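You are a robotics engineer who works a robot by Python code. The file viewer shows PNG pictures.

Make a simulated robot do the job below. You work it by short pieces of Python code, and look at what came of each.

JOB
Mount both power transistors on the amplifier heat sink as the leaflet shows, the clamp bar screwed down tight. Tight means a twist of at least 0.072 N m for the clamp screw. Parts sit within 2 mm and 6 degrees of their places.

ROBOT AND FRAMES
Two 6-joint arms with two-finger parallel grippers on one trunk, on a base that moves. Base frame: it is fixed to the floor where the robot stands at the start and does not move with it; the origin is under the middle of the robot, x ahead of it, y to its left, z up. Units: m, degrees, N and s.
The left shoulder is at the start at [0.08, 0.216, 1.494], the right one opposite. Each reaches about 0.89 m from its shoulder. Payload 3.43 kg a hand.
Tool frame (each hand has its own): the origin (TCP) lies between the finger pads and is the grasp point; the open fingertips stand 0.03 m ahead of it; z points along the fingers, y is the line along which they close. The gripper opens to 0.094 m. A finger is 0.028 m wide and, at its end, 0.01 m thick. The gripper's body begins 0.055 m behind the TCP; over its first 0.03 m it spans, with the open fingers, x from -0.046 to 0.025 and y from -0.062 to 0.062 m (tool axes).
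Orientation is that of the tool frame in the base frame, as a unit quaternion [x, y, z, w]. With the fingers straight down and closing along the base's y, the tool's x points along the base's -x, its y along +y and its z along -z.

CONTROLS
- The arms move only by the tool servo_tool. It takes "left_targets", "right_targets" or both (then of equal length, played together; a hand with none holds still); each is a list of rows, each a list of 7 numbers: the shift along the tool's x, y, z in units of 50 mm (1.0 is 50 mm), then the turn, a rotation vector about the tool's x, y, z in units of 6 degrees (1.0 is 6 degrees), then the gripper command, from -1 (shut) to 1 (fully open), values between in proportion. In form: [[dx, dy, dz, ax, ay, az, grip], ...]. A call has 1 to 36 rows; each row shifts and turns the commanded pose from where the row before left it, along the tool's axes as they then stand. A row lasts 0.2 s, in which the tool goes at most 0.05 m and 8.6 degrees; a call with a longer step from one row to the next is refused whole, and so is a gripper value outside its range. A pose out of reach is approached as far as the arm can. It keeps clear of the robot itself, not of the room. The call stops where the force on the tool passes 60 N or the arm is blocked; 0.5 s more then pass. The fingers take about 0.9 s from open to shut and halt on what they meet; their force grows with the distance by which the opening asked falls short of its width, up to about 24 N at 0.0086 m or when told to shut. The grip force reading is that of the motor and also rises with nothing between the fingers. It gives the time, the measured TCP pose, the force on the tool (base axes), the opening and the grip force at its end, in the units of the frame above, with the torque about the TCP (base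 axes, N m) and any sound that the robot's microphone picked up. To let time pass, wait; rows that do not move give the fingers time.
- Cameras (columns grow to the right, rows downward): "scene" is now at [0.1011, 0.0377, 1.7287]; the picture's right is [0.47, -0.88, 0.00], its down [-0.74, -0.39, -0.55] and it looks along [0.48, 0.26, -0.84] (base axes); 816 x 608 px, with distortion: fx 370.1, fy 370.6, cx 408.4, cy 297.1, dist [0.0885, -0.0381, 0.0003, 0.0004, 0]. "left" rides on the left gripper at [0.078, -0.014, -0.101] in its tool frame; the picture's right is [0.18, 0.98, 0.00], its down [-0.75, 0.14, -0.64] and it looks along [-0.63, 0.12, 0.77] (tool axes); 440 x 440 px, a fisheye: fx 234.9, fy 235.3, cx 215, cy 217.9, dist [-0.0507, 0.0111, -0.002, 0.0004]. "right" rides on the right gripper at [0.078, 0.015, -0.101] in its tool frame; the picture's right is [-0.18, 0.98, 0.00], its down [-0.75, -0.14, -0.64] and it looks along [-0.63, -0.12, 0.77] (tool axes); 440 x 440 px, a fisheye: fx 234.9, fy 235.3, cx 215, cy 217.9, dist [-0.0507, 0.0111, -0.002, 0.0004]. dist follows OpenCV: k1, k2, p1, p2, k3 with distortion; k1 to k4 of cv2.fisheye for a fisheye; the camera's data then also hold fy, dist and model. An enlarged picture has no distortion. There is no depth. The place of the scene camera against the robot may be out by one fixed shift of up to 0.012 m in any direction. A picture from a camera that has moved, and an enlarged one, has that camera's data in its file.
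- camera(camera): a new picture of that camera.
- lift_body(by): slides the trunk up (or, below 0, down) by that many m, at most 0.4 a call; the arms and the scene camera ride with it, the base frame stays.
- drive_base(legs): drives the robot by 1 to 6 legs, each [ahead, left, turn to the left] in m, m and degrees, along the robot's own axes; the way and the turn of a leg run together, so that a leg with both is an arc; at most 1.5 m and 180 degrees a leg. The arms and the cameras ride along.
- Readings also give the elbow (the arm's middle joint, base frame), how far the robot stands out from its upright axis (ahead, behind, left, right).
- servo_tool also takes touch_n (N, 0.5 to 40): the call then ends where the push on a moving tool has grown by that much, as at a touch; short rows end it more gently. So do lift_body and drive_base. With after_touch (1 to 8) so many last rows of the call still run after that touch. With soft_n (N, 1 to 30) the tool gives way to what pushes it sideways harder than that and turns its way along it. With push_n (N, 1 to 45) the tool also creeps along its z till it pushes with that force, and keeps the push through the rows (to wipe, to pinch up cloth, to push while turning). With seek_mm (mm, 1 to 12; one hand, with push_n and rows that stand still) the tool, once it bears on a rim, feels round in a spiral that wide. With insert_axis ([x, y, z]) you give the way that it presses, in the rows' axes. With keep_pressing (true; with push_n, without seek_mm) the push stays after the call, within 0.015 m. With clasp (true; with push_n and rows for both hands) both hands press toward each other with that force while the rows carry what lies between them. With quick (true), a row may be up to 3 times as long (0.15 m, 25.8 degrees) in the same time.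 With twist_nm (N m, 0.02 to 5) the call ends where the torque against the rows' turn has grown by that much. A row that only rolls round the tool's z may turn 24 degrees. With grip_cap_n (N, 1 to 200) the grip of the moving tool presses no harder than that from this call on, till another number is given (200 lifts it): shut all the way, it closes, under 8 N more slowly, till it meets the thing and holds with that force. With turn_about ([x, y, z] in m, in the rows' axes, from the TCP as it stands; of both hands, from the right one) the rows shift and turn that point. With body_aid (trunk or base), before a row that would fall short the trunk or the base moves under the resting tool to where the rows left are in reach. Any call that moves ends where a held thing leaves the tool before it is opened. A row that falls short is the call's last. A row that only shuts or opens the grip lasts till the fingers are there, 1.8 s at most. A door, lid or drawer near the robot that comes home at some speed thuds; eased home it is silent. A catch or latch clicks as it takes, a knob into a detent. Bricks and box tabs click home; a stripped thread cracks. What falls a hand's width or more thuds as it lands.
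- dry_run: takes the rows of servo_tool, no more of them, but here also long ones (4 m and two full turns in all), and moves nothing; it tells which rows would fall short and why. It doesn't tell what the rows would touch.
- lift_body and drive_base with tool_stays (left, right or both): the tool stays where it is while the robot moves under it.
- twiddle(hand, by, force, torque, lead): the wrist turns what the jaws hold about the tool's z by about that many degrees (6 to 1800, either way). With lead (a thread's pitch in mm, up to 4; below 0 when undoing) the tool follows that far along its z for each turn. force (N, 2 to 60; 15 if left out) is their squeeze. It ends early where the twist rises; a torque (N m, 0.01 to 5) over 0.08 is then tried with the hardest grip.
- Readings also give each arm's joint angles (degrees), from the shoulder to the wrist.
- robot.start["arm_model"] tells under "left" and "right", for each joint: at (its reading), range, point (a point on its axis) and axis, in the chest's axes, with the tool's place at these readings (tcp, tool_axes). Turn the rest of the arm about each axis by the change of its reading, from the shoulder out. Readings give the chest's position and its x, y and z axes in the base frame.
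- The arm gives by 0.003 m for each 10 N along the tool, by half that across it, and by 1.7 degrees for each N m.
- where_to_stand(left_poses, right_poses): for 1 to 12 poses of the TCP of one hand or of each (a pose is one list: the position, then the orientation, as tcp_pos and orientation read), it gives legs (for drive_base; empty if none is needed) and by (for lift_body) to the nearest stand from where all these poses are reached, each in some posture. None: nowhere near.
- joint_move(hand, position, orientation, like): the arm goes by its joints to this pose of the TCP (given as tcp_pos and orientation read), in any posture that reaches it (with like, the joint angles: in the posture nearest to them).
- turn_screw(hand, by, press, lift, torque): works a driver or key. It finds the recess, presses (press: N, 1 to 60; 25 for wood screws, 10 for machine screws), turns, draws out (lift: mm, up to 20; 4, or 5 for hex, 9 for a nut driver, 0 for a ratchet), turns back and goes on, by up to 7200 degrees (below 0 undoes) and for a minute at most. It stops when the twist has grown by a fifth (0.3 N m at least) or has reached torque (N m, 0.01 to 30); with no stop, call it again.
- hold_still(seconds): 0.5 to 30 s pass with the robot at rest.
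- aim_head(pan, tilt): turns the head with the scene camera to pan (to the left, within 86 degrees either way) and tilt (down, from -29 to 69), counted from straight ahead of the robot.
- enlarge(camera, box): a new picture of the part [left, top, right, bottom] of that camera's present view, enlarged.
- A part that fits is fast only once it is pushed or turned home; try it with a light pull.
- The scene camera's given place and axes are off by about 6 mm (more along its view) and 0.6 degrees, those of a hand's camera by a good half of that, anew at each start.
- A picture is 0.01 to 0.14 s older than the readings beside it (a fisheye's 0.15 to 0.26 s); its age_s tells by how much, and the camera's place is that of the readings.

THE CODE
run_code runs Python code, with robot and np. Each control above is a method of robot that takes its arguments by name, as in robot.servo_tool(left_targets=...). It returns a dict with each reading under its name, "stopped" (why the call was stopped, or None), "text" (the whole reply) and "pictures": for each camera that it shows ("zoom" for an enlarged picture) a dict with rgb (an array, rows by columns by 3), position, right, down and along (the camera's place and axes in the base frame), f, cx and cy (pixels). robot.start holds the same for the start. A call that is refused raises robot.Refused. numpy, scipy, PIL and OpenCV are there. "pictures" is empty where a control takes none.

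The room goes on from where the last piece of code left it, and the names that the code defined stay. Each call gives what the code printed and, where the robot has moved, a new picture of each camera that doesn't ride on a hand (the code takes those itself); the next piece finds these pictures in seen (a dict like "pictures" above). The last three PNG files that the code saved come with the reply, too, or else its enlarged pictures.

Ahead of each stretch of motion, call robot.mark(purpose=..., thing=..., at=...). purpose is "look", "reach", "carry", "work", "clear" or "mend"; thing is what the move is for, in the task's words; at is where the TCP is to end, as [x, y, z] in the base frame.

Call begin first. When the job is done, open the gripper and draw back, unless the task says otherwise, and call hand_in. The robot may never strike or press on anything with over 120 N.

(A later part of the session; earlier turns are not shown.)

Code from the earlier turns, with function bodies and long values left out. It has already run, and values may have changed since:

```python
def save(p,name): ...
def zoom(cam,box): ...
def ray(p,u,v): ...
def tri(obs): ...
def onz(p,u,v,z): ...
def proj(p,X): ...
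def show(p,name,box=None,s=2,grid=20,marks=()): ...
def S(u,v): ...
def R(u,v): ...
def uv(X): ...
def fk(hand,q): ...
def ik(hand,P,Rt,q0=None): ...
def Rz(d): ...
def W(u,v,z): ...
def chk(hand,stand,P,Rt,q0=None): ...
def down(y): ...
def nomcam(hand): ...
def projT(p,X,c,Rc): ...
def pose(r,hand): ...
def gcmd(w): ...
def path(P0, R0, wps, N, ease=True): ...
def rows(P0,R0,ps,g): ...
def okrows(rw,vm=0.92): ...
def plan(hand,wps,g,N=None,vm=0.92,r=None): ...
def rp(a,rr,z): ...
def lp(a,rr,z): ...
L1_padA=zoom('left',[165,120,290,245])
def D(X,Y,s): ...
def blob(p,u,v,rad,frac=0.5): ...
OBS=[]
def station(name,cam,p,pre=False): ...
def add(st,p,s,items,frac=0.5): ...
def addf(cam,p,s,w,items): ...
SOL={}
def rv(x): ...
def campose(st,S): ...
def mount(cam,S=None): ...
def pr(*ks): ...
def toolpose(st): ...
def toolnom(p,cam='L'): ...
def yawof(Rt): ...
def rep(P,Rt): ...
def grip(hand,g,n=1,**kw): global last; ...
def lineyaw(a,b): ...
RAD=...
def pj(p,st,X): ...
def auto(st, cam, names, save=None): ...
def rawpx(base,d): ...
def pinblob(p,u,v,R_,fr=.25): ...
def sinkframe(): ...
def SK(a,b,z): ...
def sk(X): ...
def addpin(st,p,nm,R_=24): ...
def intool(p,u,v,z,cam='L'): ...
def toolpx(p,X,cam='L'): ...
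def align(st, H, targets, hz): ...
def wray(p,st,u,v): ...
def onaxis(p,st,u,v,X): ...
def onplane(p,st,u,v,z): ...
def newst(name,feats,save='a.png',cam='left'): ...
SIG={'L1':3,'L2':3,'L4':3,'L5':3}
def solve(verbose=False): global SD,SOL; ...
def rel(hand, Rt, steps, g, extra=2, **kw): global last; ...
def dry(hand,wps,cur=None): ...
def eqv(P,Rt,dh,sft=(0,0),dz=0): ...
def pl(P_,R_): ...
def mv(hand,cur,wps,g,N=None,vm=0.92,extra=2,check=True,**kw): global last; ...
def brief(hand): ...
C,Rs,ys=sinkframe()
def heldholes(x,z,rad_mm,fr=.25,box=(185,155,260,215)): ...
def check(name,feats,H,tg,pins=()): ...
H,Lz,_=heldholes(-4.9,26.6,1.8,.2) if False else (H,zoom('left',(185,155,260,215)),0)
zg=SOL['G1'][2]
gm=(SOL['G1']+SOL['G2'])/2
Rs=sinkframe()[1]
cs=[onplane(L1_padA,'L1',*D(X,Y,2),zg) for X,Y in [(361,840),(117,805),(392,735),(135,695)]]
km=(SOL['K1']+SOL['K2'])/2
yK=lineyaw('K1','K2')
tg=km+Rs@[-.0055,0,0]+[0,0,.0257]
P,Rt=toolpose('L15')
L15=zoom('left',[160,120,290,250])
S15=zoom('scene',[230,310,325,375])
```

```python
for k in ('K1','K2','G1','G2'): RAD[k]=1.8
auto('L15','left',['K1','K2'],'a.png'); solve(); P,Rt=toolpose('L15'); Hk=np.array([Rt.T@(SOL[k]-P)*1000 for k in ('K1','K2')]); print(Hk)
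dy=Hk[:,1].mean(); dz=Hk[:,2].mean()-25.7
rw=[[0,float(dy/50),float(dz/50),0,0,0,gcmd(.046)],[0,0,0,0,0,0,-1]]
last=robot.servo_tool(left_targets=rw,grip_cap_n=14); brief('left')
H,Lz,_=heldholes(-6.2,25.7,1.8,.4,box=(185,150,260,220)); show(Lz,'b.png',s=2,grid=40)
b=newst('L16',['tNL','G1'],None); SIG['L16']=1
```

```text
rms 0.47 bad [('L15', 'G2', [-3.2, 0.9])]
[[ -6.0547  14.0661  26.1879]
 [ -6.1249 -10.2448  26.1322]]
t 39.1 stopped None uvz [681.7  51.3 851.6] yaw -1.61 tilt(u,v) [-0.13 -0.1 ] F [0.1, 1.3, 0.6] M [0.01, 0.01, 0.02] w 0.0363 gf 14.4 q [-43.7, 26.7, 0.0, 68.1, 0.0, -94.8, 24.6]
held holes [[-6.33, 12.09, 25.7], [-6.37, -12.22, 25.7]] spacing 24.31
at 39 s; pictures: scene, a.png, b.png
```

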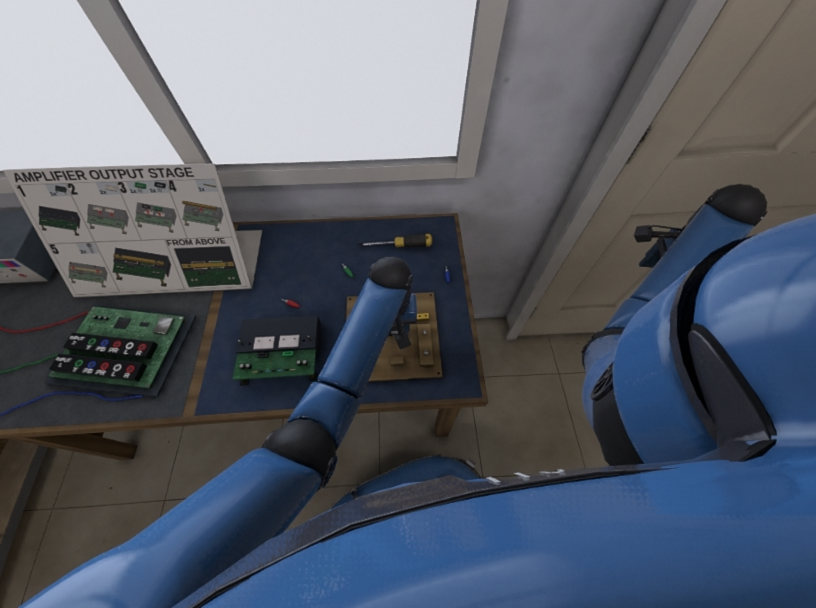

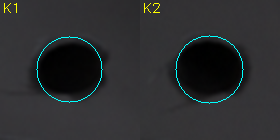

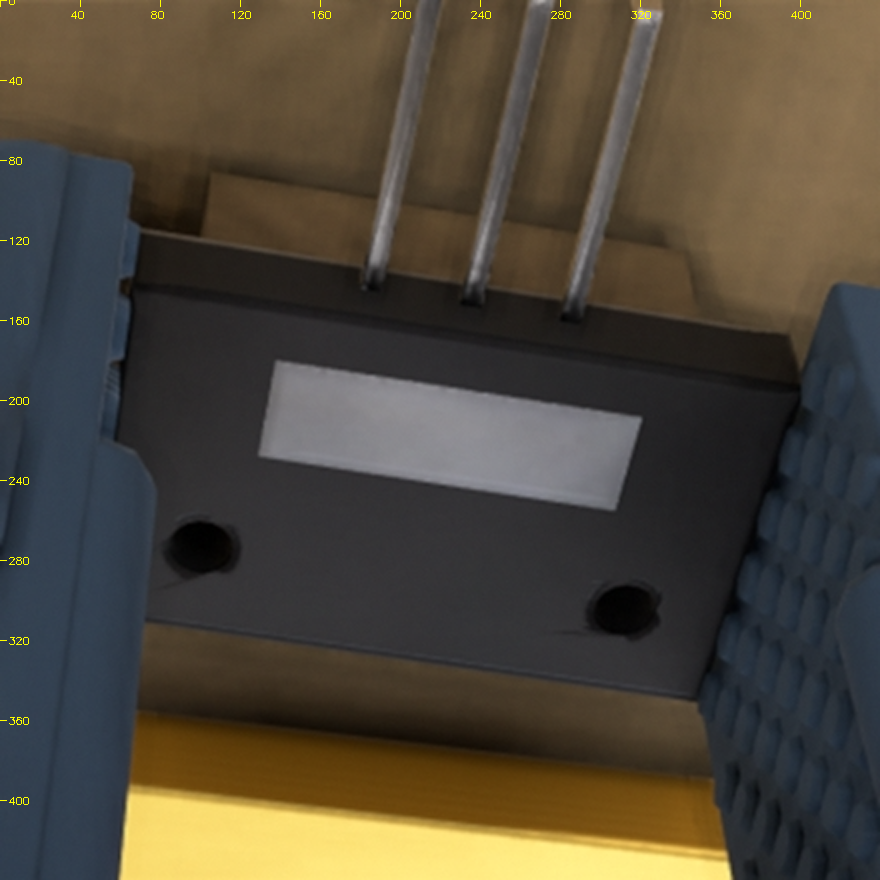

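```python
OBS[:]=[o for o in OBS if not(o[0]=='L15' and o[1]=='G2')]; solve()
P,Rt=toolpose('L16'); print(rep(P,Rt))
H,_,_=heldholes(-6.4,25.9,1.8,.4,box=(185,150,260,220))
Pn,Rn=align(None,H,[SOL['p1'],SOL['p2']],17.5)
robot.mark(purpose='carry',thing='black transistor',at=Pn.tolist())
mv('left',(P,Rt),[(P+W(0,.002,.028),Rt),(W(.675,.13,.910),Rn),(SK(0,-100,70),Rn),(SK(0,-30,70),Rn),(SK(-1,18,62),Rn),(Pn+[0,0,.006],Rn),(Pn,Rn)],-1,N=14)
H,Lz,_=heldholes(-6.4,25.9,1.8,.4,box=(185,150,260,220))
P,Rt=check('L17',['c1','c2','c3','c4','hR','tFL'],H,['p1','p2'])
L17=zoom('left',[130,100,300,240]); show(L17,'b.png',s=2,grid=40)
S17=zoom('scene',[235,305,325,370]); (u,v),_=pj(S17,'S2',P+Rt@H[0]/1000); show(S17,'c.png',s=1.5,grid=50,marks=[(u,v),pj(S17,'S2',SOL['hR'])[0]])
```

```text
rms 0.43 bad []
uvz [681.5  50.5 851.8] yaw -1.54 tilt(u,v) [ 0.01 -0.11]
held holes [[-6.47, 12.14, 25.9], [-6.5, -12.2, 25.9]] spacing 24.34
t 42.4 stopped None uvz [669.  343.7 889.2] yaw -2.17 tilt(u,v) [ 0.11 -0.02] F [0.5, 1.0, 0.1] M [0.02, -0.02, 0.03] w 0.0363 gf 14.6 q [-9.2, 16.7, 0.0, 90.1, 0.1, -106.7, -10.4]
held holes [[-6.54, 12.04, 25.9], [-6.54, -12.33, 25.9]] spacing 24.37
rms 0.43 bad []
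uvz [669.6 343.3 890. ] yaw -2.15 tilt(u,v) [ 0.12 -0.11]
holes [[6.91, 39.86, 17.21], [6.75, 15.49, 17.26]] need [[-2.11, -0.7], [-1.94, -0.74]]
at 42 s; pictures: scene, a.png, b.png, c.png
```

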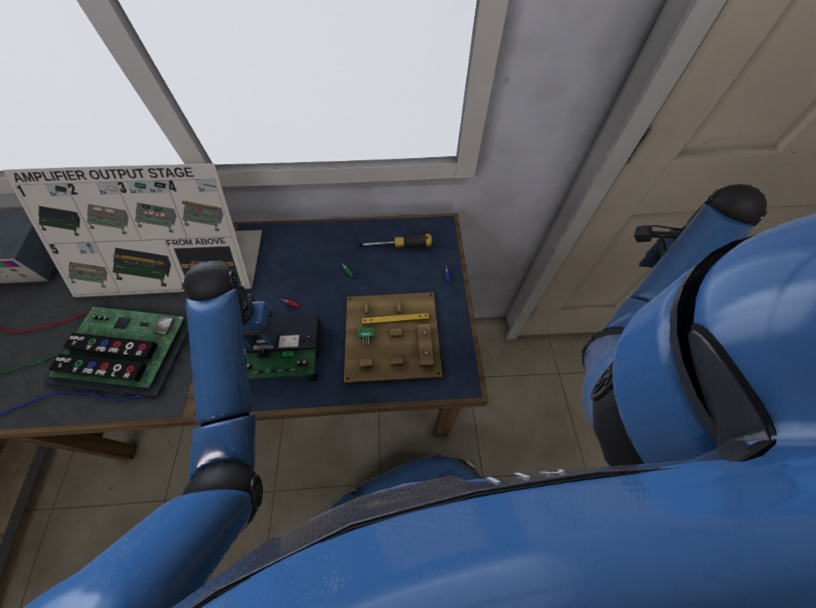

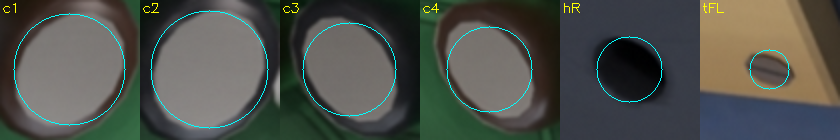

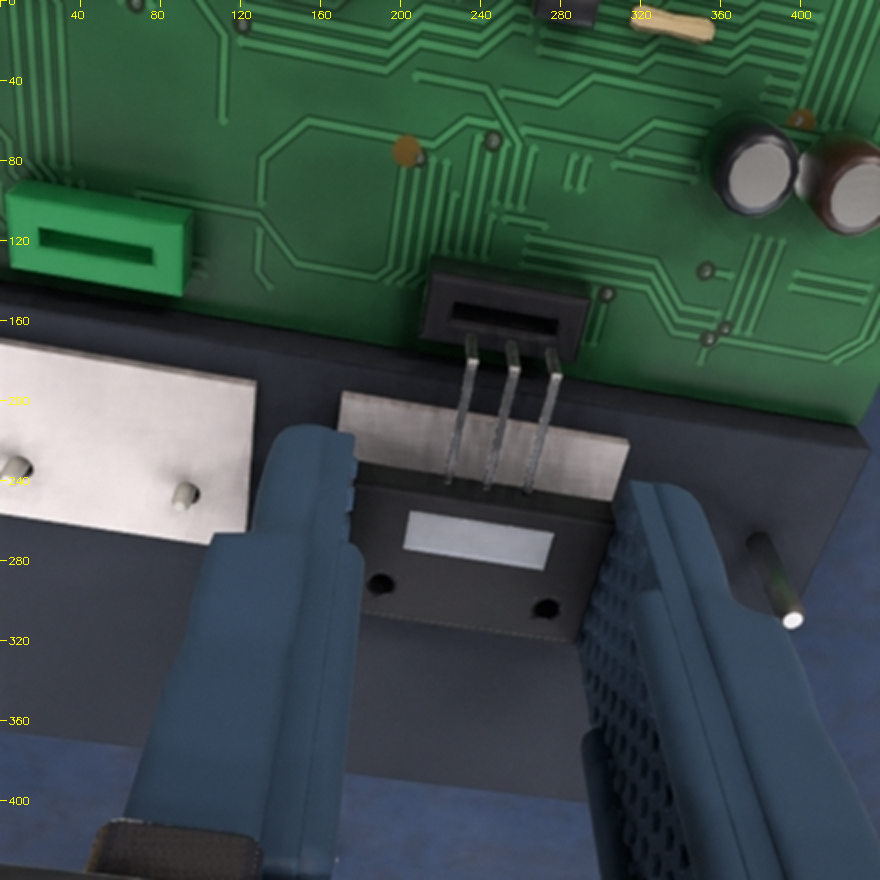

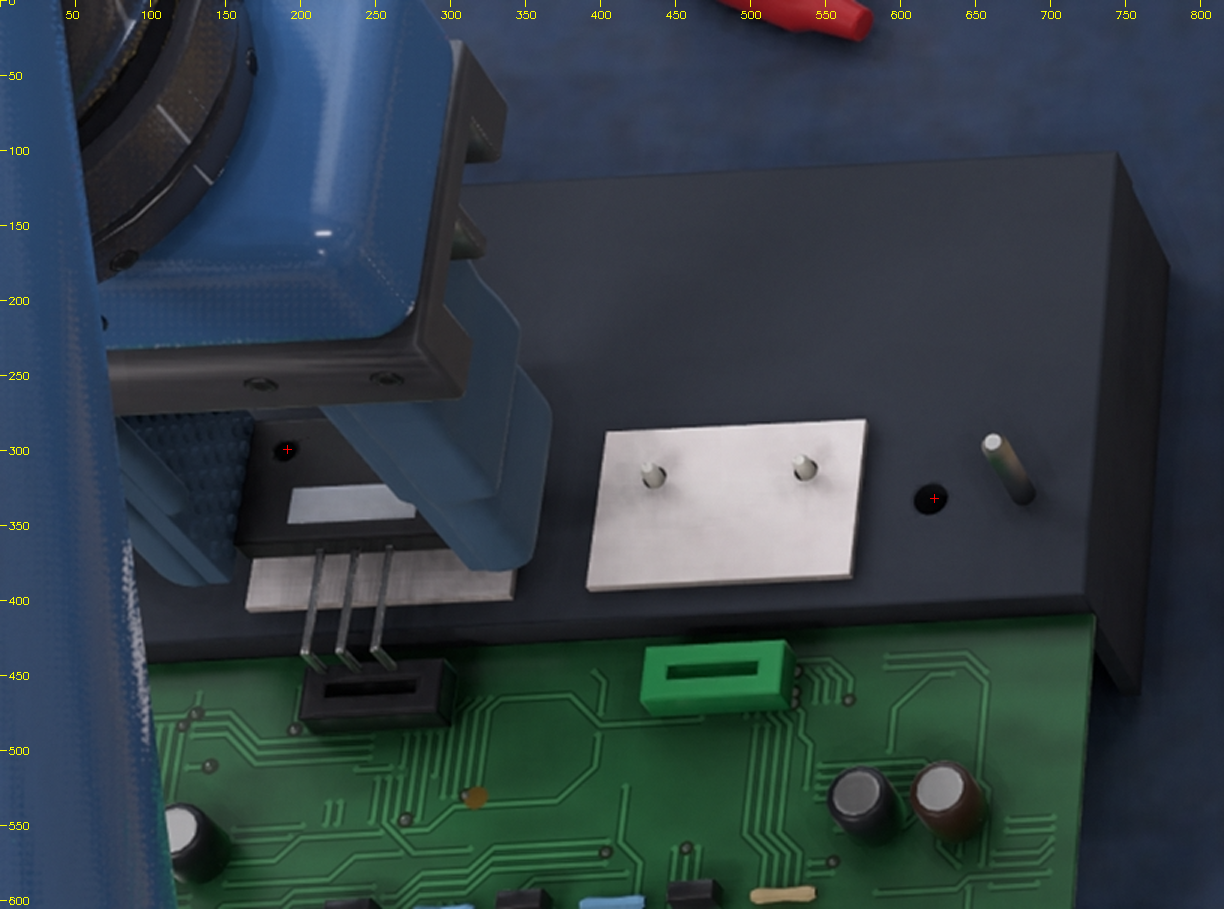

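```python
def relr(hand,Rt,steps,g,extra=2,**kw):
    # steps: (du,dv,dz mm, yaw deg) in the sink frame
    global last
    Rs=sinkframe()[1]; ps=[]; P_=np.zeros(3); R_=Rt
    for s in steps:
        P_=P_+Rs@np.array(s[:3],float)/1000; R_=Rz(s[3] if len(s)>3 else 0)@R_; ps.append((P_,R_))
    rw=rows(np.zeros(3),Rt,ps,g)+[[0,0,0,0,0,0,float(g)]]*extra
    last=robot.servo_tool(**{hand+'_targets':rw},**kw); brief(hand); return last
relr('left',Rt,[(-1.8,-.65,-1.8,.3)],-1)
P,Rt=check('L18',['c1','c2','c3','c4','hR','tFL'],H,['p1','p2'])
L18=zoom('left',[185,120,275,210]); show(L18,'b.png',s=2,grid=40)
```

```text
t 43.1 stopped None uvz [667.8 343.6 888.2] yaw -1.61 tilt(u,v) [-0.02 -0.11] F [0.6, 0.2, -0.3] M [0.0, -0.02, -0.01] w 0.0363 gf 14.9 q [-9.1, 16.4, 0.0, 90.4, 0.1, -106.7, -9.9]
rms 0.42 bad []
uvz [667.6 343.3 888.4] yaw -1.66 tilt(u,v) [ 0.09 -0.2 ]
holes [[4.89, 39.94, 15.55], [4.94, 15.57, 15.64]] need [[-0.09, -0.8], [-0.13, -0.82]]
at 43 s; pictures: scene, a.png, b.png
```

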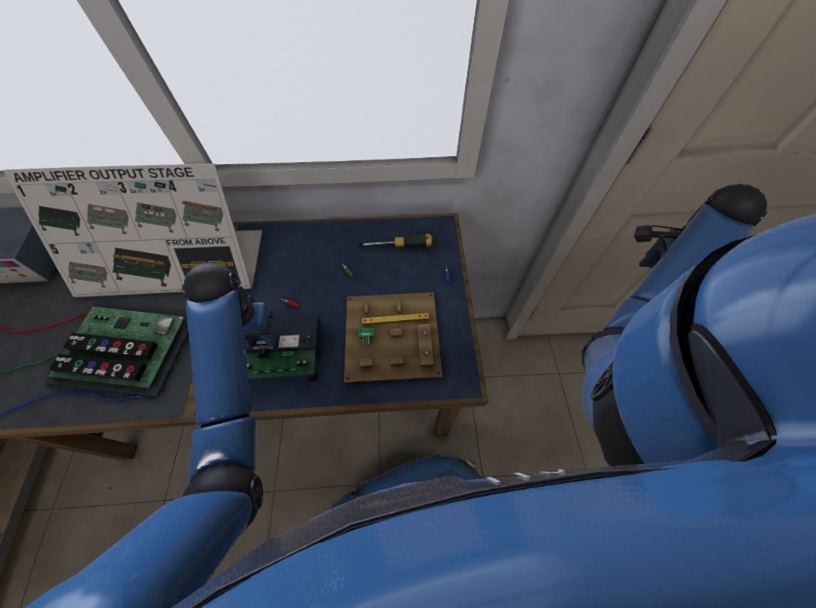

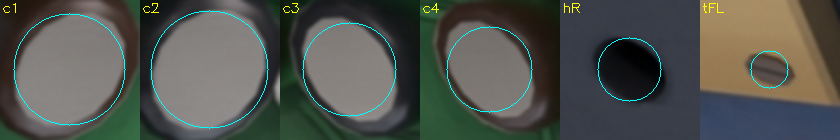

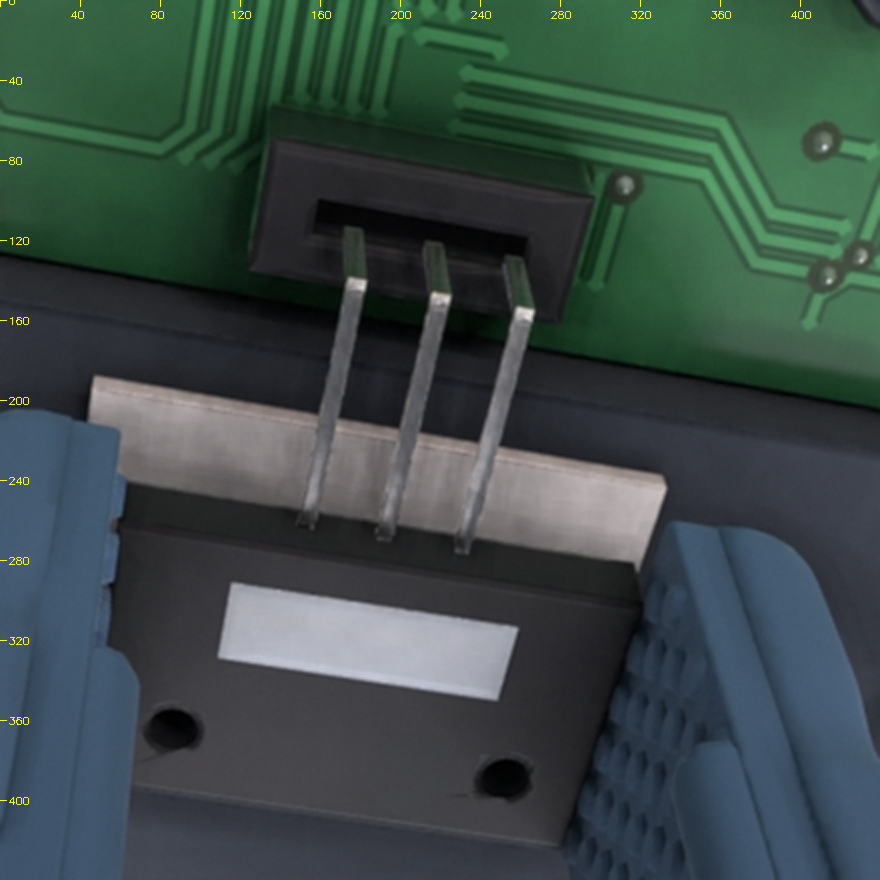

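```python
robot.mark(purpose='carry',thing='black transistor',at=(P+[0,0,-.008]).tolist())
relr('left',Rt,[(0,-.7,-.6),(0,0,-1.6),(0,0,-2),(0,0,-2),(0,0,-2),(0,0,-1.5),(0,0,-1.2)],-1,touch_n=7)
P,Rt=check('L19',['c1','c2','c3','c4','hR','tFL'],H,['p1','p2'])
heldholes(-6.4,25.9,1.8,.4,box=(185,150,260,220))
L19=zoom('left',[185,120,275,210]); show(L19,'b.png',s=2,grid=40)
S19=zoom('scene',[235,320,290,365]); show(S19,'c.png',s=1.5,grid=0)
```

```text
t 45.3 stopped stopped in row 8 (left hand): the force on the tool changed by as much as was asked; the commanded pose now lies on the row's line, as far along as the tool got uvz [667.8 341.6 881. ] yaw -1.49 tilt(u,v) [-0.02 -0.11] F [1.1, 0.6, 0.7] M [0.03, 0.0, 0.04] w 0.0363 gf 14.4 q [-9.3, 16.1, 0.0, 89.3, 0.1, -105.3, -9.8]
  >> stopped in row 8 (left hand): the force on the tool changed by as much as was asked; the commanded pose now lies on the row's line, as far along as the tool got
rms 0.42 bad []
uvz [667.4 342.  881.1] yaw -1.62 tilt(u,v) [ 0.17 -0.01]
holes [[4.79, 38.72, 8.26], [4.86, 14.35, 8.26]] need [[0.01, 0.43], [-0.04, 0.4]]
held holes [[-6.16, 12.14, 25.9], [-6.05, -12.1, 25.9]] spacing 24.24
at 45 s; pictures: scene, a.png, b.png, c.png
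```

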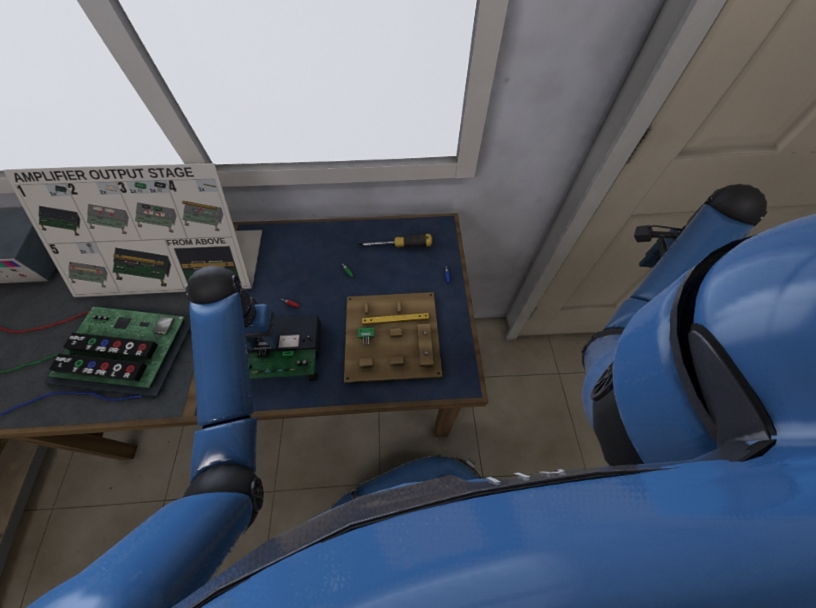

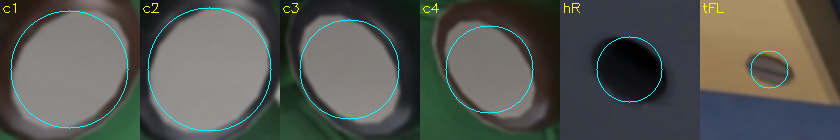

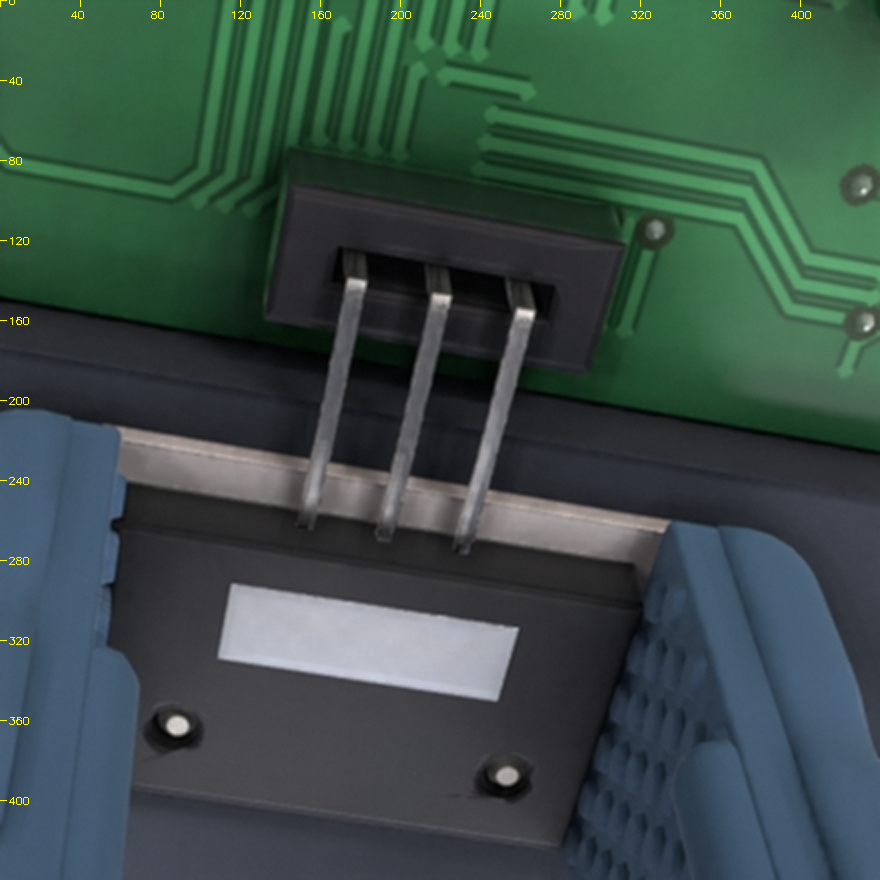

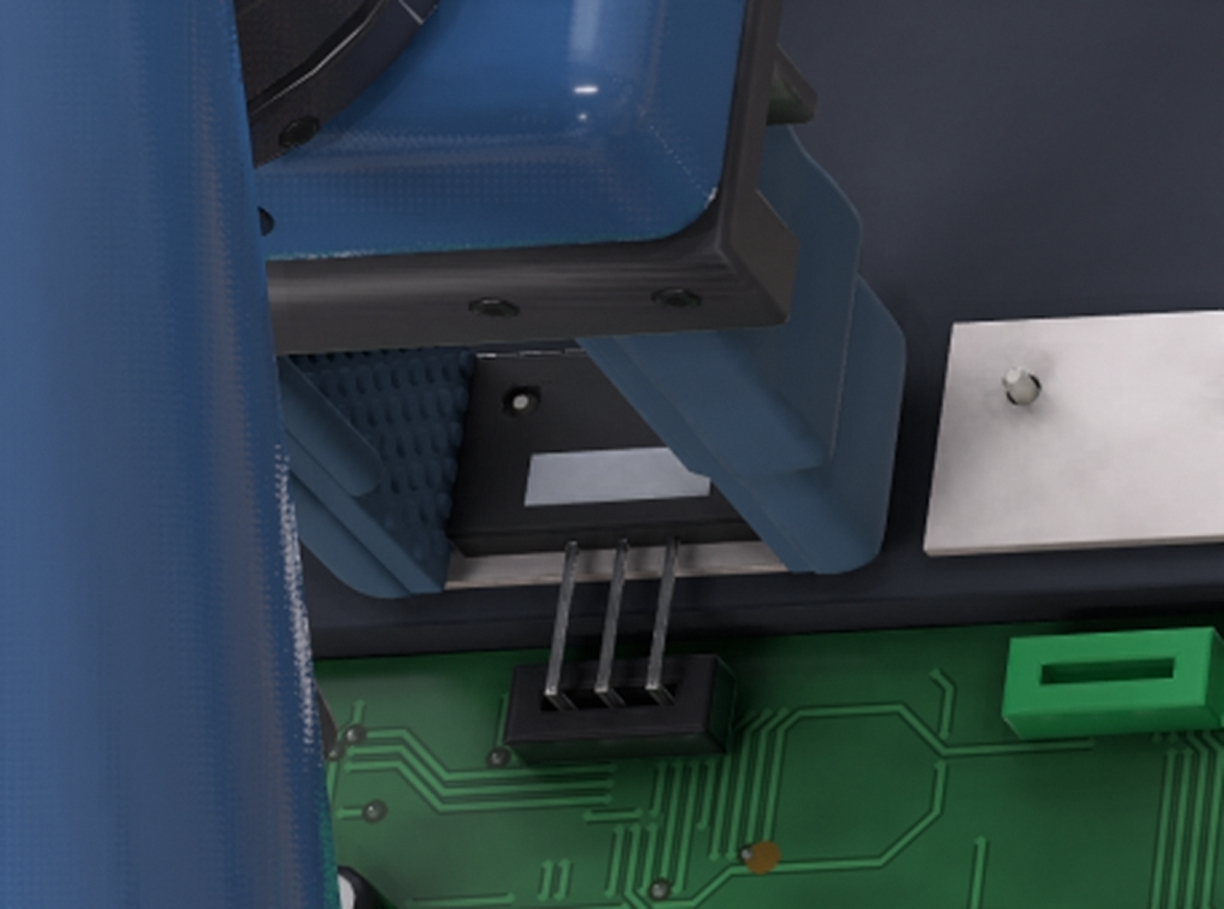

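```python
robot.mark(purpose='clear',thing='black transistor',at=(P+[0,0,.03]).tolist())
grip('left',gcmd(.042))
C,Rs,ys=sinkframe(); gm=(SOL['G1']+SOL['G2'])/2
tg=gm+Rs@[-.0055,0.0005,0]+[0,0,.0256]
robot.mark(purpose='reach',thing='green transistor',at=tg.tolist())
mv('left',(P,Rt),[(P+[0,0,.018],Rt),(SK(1,0,65),down(ys)),(SK(6,-110,66),down(ys)),(tg+W(0,.018,.038),down(ys)),(tg+[0,0,.014],down(ys)),(tg,down(ys))],[gcmd(.042)]*3+[gcmd(.05)]*9,N=12)
b=newst('L20',['G1','G2','tNL','tNR','c4']); solve(); P,Rt=toolpose('L20'); Hk=np.array([Rt.T@(SOL[k]-P)*1000 for k in ('G1','G2')]); print(rep(P,Rt),Hk)
L20=zoom('left',[160,120,290,250]); show(L20,'b.png',s=2,grid=40)
S20=zoom('scene',[230,310,325,375]); show(S20,'c.png',s=1.5,grid=0)
```

```text
t 46.2 stopped None uvz [668.8 343.5 880.2] yaw -1.49 tilt(u,v) [0. 0.] F [1.1, -0.1, 0.2] M [-0.01, 0.01, -0.01] w 0.0444 gf 0.0 q [-9.3, 16.1, 0.0, 89.2, 0.0, -105.3, -9.7]
t 49.1 stopped None uvz [684.2 120.6 851.2] yaw -1.49 tilt(u,v) [0. 0.] F [-0.2, -0.7, -0.2] M [-0.01, -0.01, -0.02] w 0.0502 gf 0.1 q [-36.2, 22.1, 0.0, 75.0, 0.0, -97.0, 17.2]
out c4
rms 0.42 bad []
uvz [684.5 120.5 850.4] yaw -1.67 tilt(u,v) [0.22 0.06] [[ -4.7642  11.3925  24.7219]
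 [ -4.718  -13.0115  24.6811]]
at 49 s; pictures: scene, a.png, b.png, c.png
```

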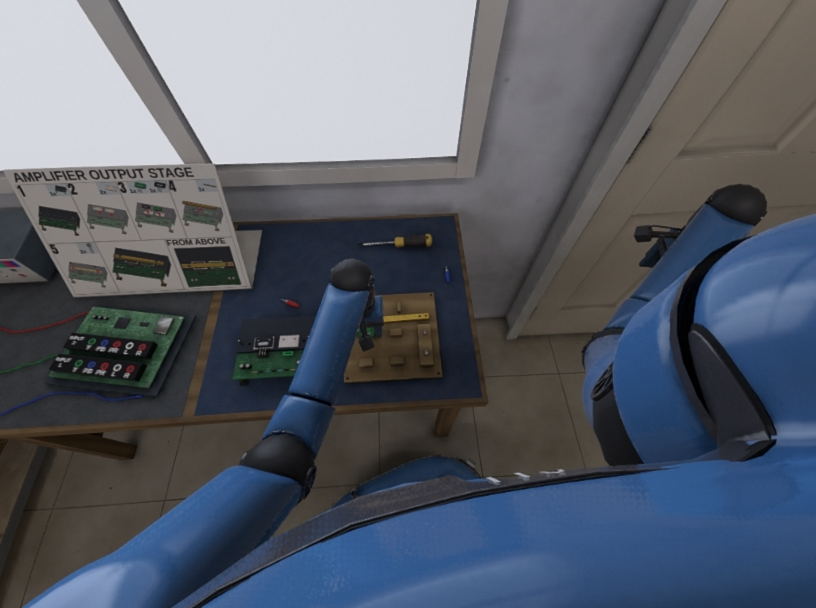

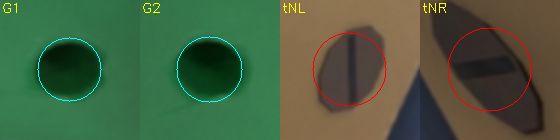

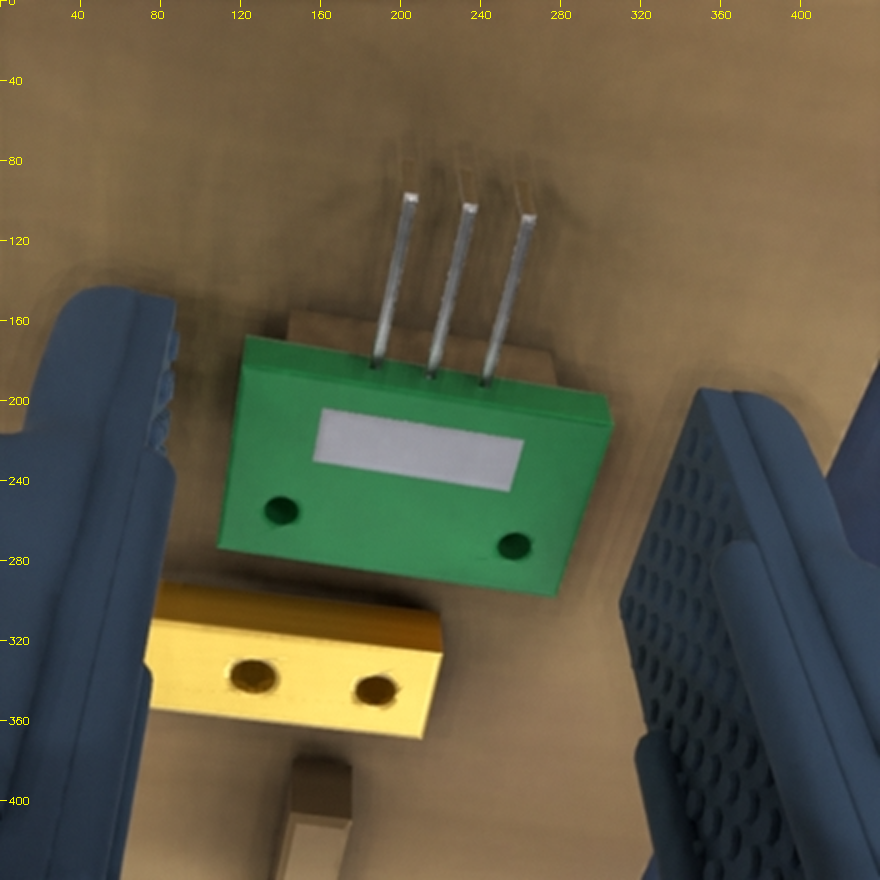

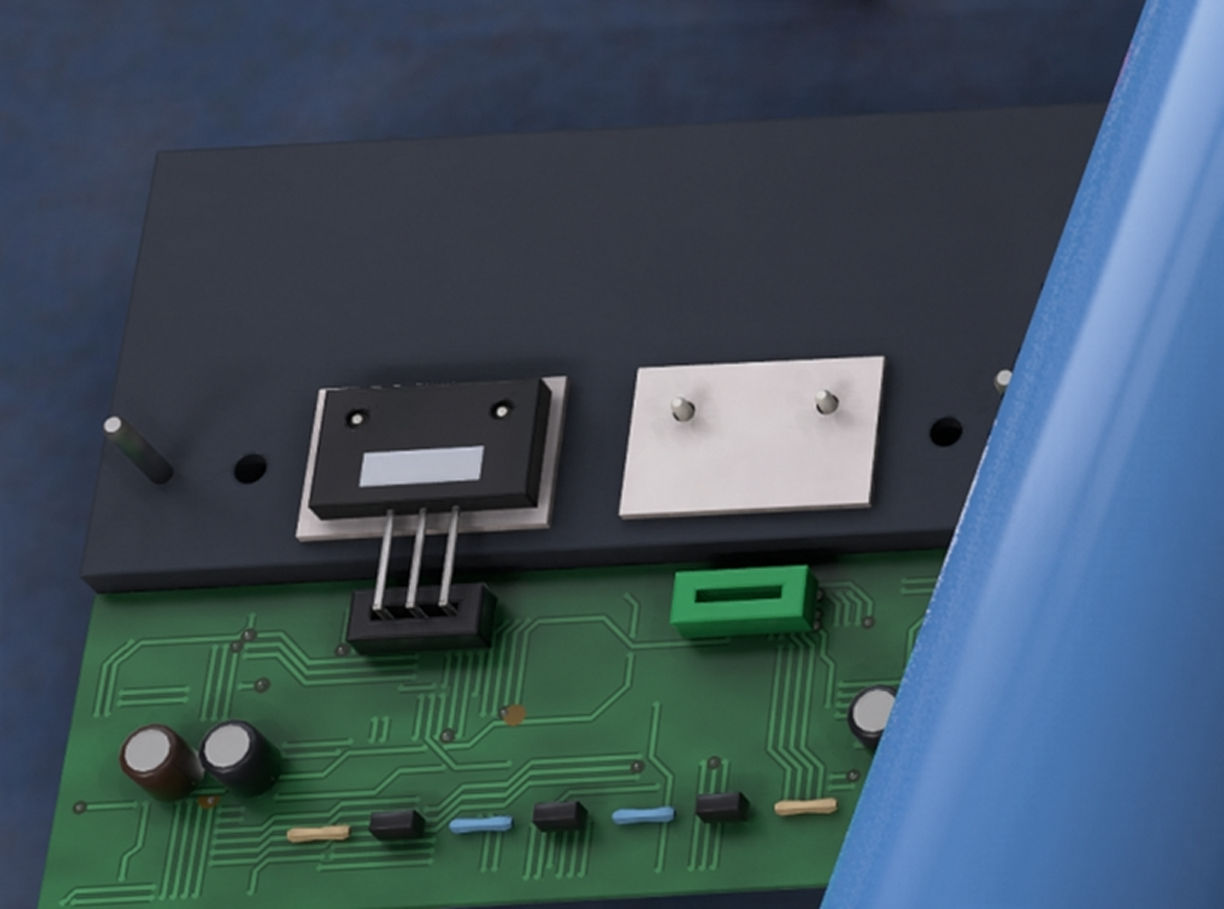

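```python
add('L20',L20,2,[('bar1',376,690,18),('bar2',253,676,21)],.4); solve(); P,Rt=toolpose('L20'); Hk=np.array([Rt.T@(SOL[k]-P)*1000 for k in ('G1','G2')])
dy=Hk[:,1].mean(); dz=Hk[:,2].mean()-25.7; print(dy,dz)
last=robot.servo_tool(left_targets=[[0,float(dy/50),float(dz/50),0,0,0,gcmd(.046)],[0,0,0,0,0,0,-1]],grip_cap_n=14); brief('left')
H,Lz,uvs=heldholes(-5.3,25.5,1.8,.4,box=(185,150,260,220))
P=P+Rt@[0,dy/1000,dz/1000]
Pn,Rn=align(None,H,[SOL['p3'],SOL['p4']],17.5)
robot.mark(purpose='carry',thing='green transistor',at=Pn.tolist())
mv('left',(P,Rt),[(P+W(0,.002,.030),Rt),(W(.678,.165,.910),Rn),(SK(0,-95,70),Rn),(SK(0,-45,68),Rn),(Pn+[0,0,.008],Rn),(Pn,Rn)],-1,N=11)
H,Lz,uvs=heldholes(-5.3,25.5,1.8,.4,box=(185,150,260,220))
P,Rt=check('L21',['c1','c2','c3','c4','hL','tFL'],H,['p3','p4'])
L21=zoom('left',[130,100,300,240]); show(L21,'b.png',s=2,grid=40)
S21=zoom('scene',[235,305,325,370]); (u,v),_=pj(S21,'S2',P+Rt@H[0]/1000); show(S21,'c.png',s=1.5,grid=50,marks=[(u,v),pj(S21,'S2',SOL['hR'])[0]]); print(blob(S21,u,v,7,.4),u,v)
```

```text
rms 0.42 bad []
-0.8106108130486787 -0.9435335674743293
t 50.2 stopped None uvz [684.2 120.4 852. ] yaw -1.49 tilt(u,v) [0. 0.] F [-0.3, -0.1, 0.6] M [-0.02, 0.0, 0.01] w 0.0363 gf 14.1 q [-36.3, 22.2, 0.0, 75.1, 0.0, -97.2, 17.2]
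held holes [[-4.48, 12.07, 25.5], [-4.37, -12.32, 25.5]] spacing 24.39
t 52.9 stopped None uvz [669.3 288.6 890.7] yaw -1.48 tilt(u,v) [-0.23  0.03] F [-0.3, -0.8, 0.3] M [0.01, 0.0, -0.01] w 0.0363 gf 14.2 q [-16.1, 16.0, 0.0, 91.2, 0.0, -107.4, -2.9]
held holes [[-4.51, 12.06, 25.5], [-4.37, -12.33, 25.5]] spacing 24.39
rms 0.42 bad []
uvz [668.8 288.3 890.6] yaw -1.59 tilt(u,v) [-0.12 -0.02]
holes [[5.71, -14.99, 18.16], [5.65, -39.38, 18.17]] need [[-0.91, 0.09], [-0.89, 0.16]]
(np.float64(418.3109018659295), np.float64(291.2296129923981), np.float64(7.587773103058178)) 420.0943633850154 289.9385868389631
at 53 s; pictures: scene, a.png, b.png, c.png
```

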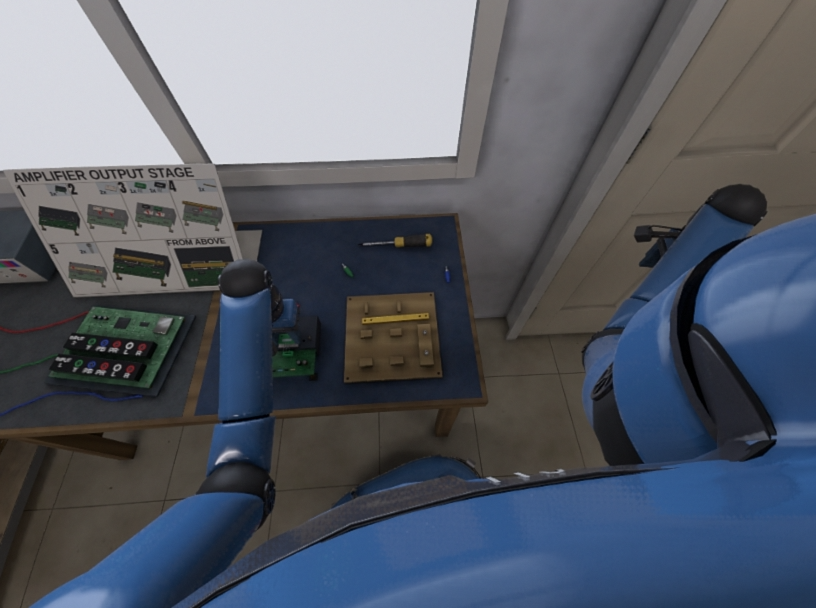

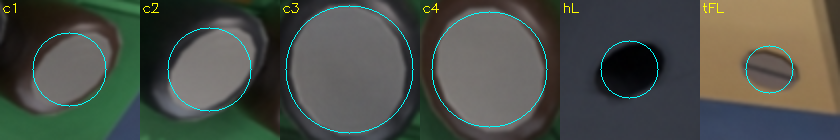

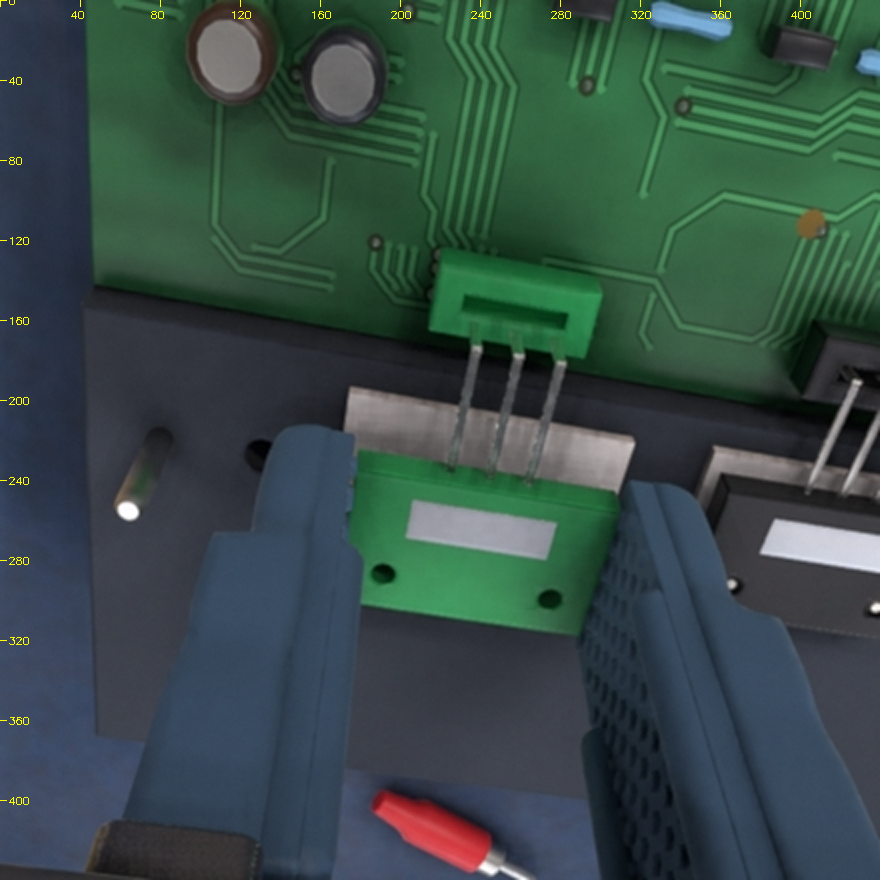

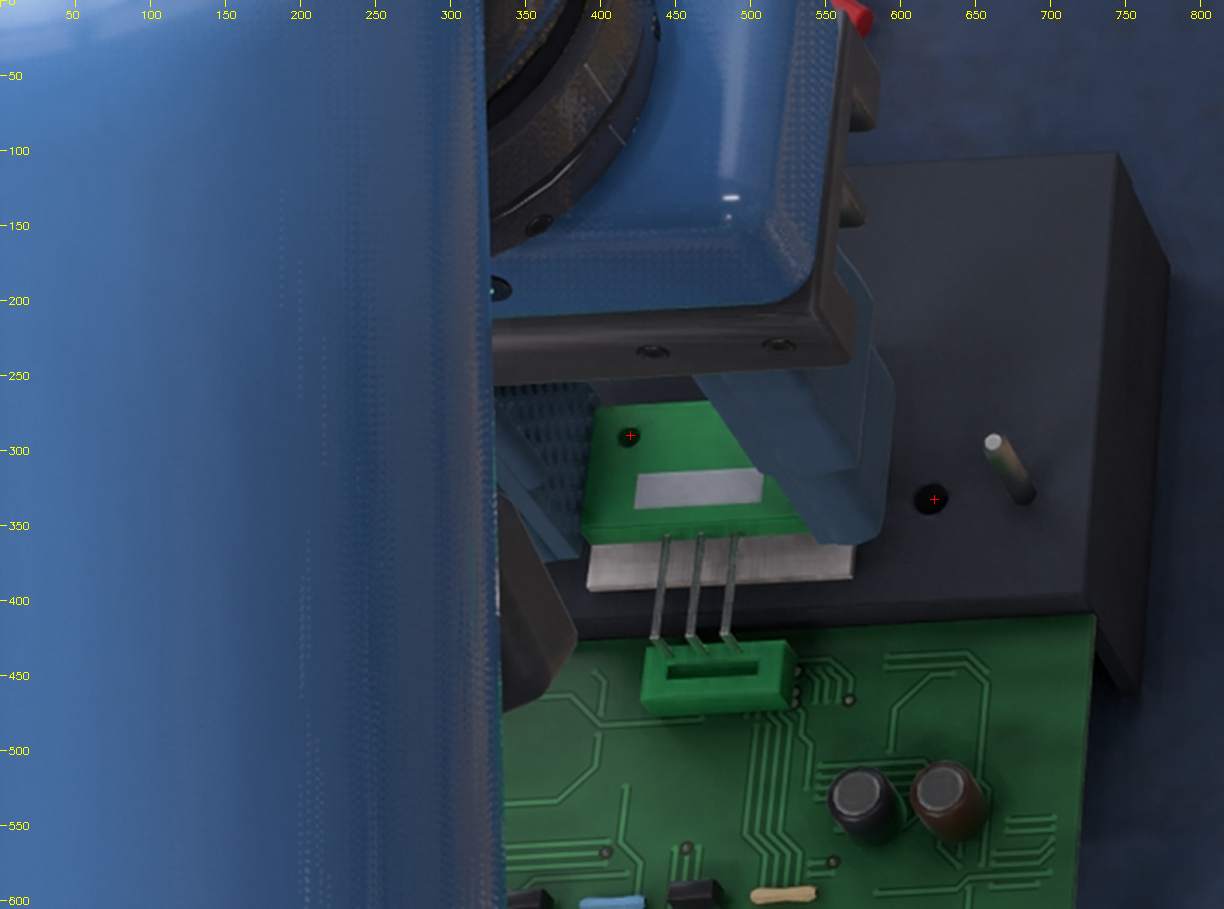

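```python
robot.mark(purpose='carry',thing='green transistor',at=(P+[0,0,-.010]).tolist())
relr('left',Rt,[(-.85,.1,-1.8),(0,0,-2),(0,0,-2),(0,0,-2),(0,0,-2),(0,0,-1.5),(0,0,-1.3)],-1,touch_n=7)
P,Rt=check('L22',['c1','c2','c3','c4','hL','tFL'],H,['p3','p4'])
L22=zoom('left',[185,120,275,210]); show(L22,'b.png',s=2,grid=40)
S22=zoom('scene',[262,320,317,365]); show(S22,'c.png',s=1.5,grid=0)
```

```text
t 55.1 stopped stopped in row 8 (left hand): the force on the tool changed by as much as was asked; the commanded pose now lies on the row's line, as far along as the tool got uvz [667.7 289.3 881.1] yaw -1.61 tilt(u,v) [ 0.11 -0.02] F [0.2, 0.3, 0.7] M [0.01, 0.01, -0.01] w 0.0363 gf 13.5 q [-16.2, 15.4, 0.0, 90.3, 0.0, -105.6, -2.9]
  >> stopped in row 8 (left hand): the force on the tool changed by as much as was asked; the commanded pose now lies on the row's line, as far along as the tool got
rms 0.42 bad []
uvz [667.3 288.2 880.8] yaw -1.58 tilt(u,v) [ 0.2  -0.03]
holes [[4.44, -15.13, 8.34], [4.39, -39.53, 8.35]] need [[0.36, 0.24], [0.38, 0.3]]
at 55 s; pictures: scene, a.png, b.png, c.png
```

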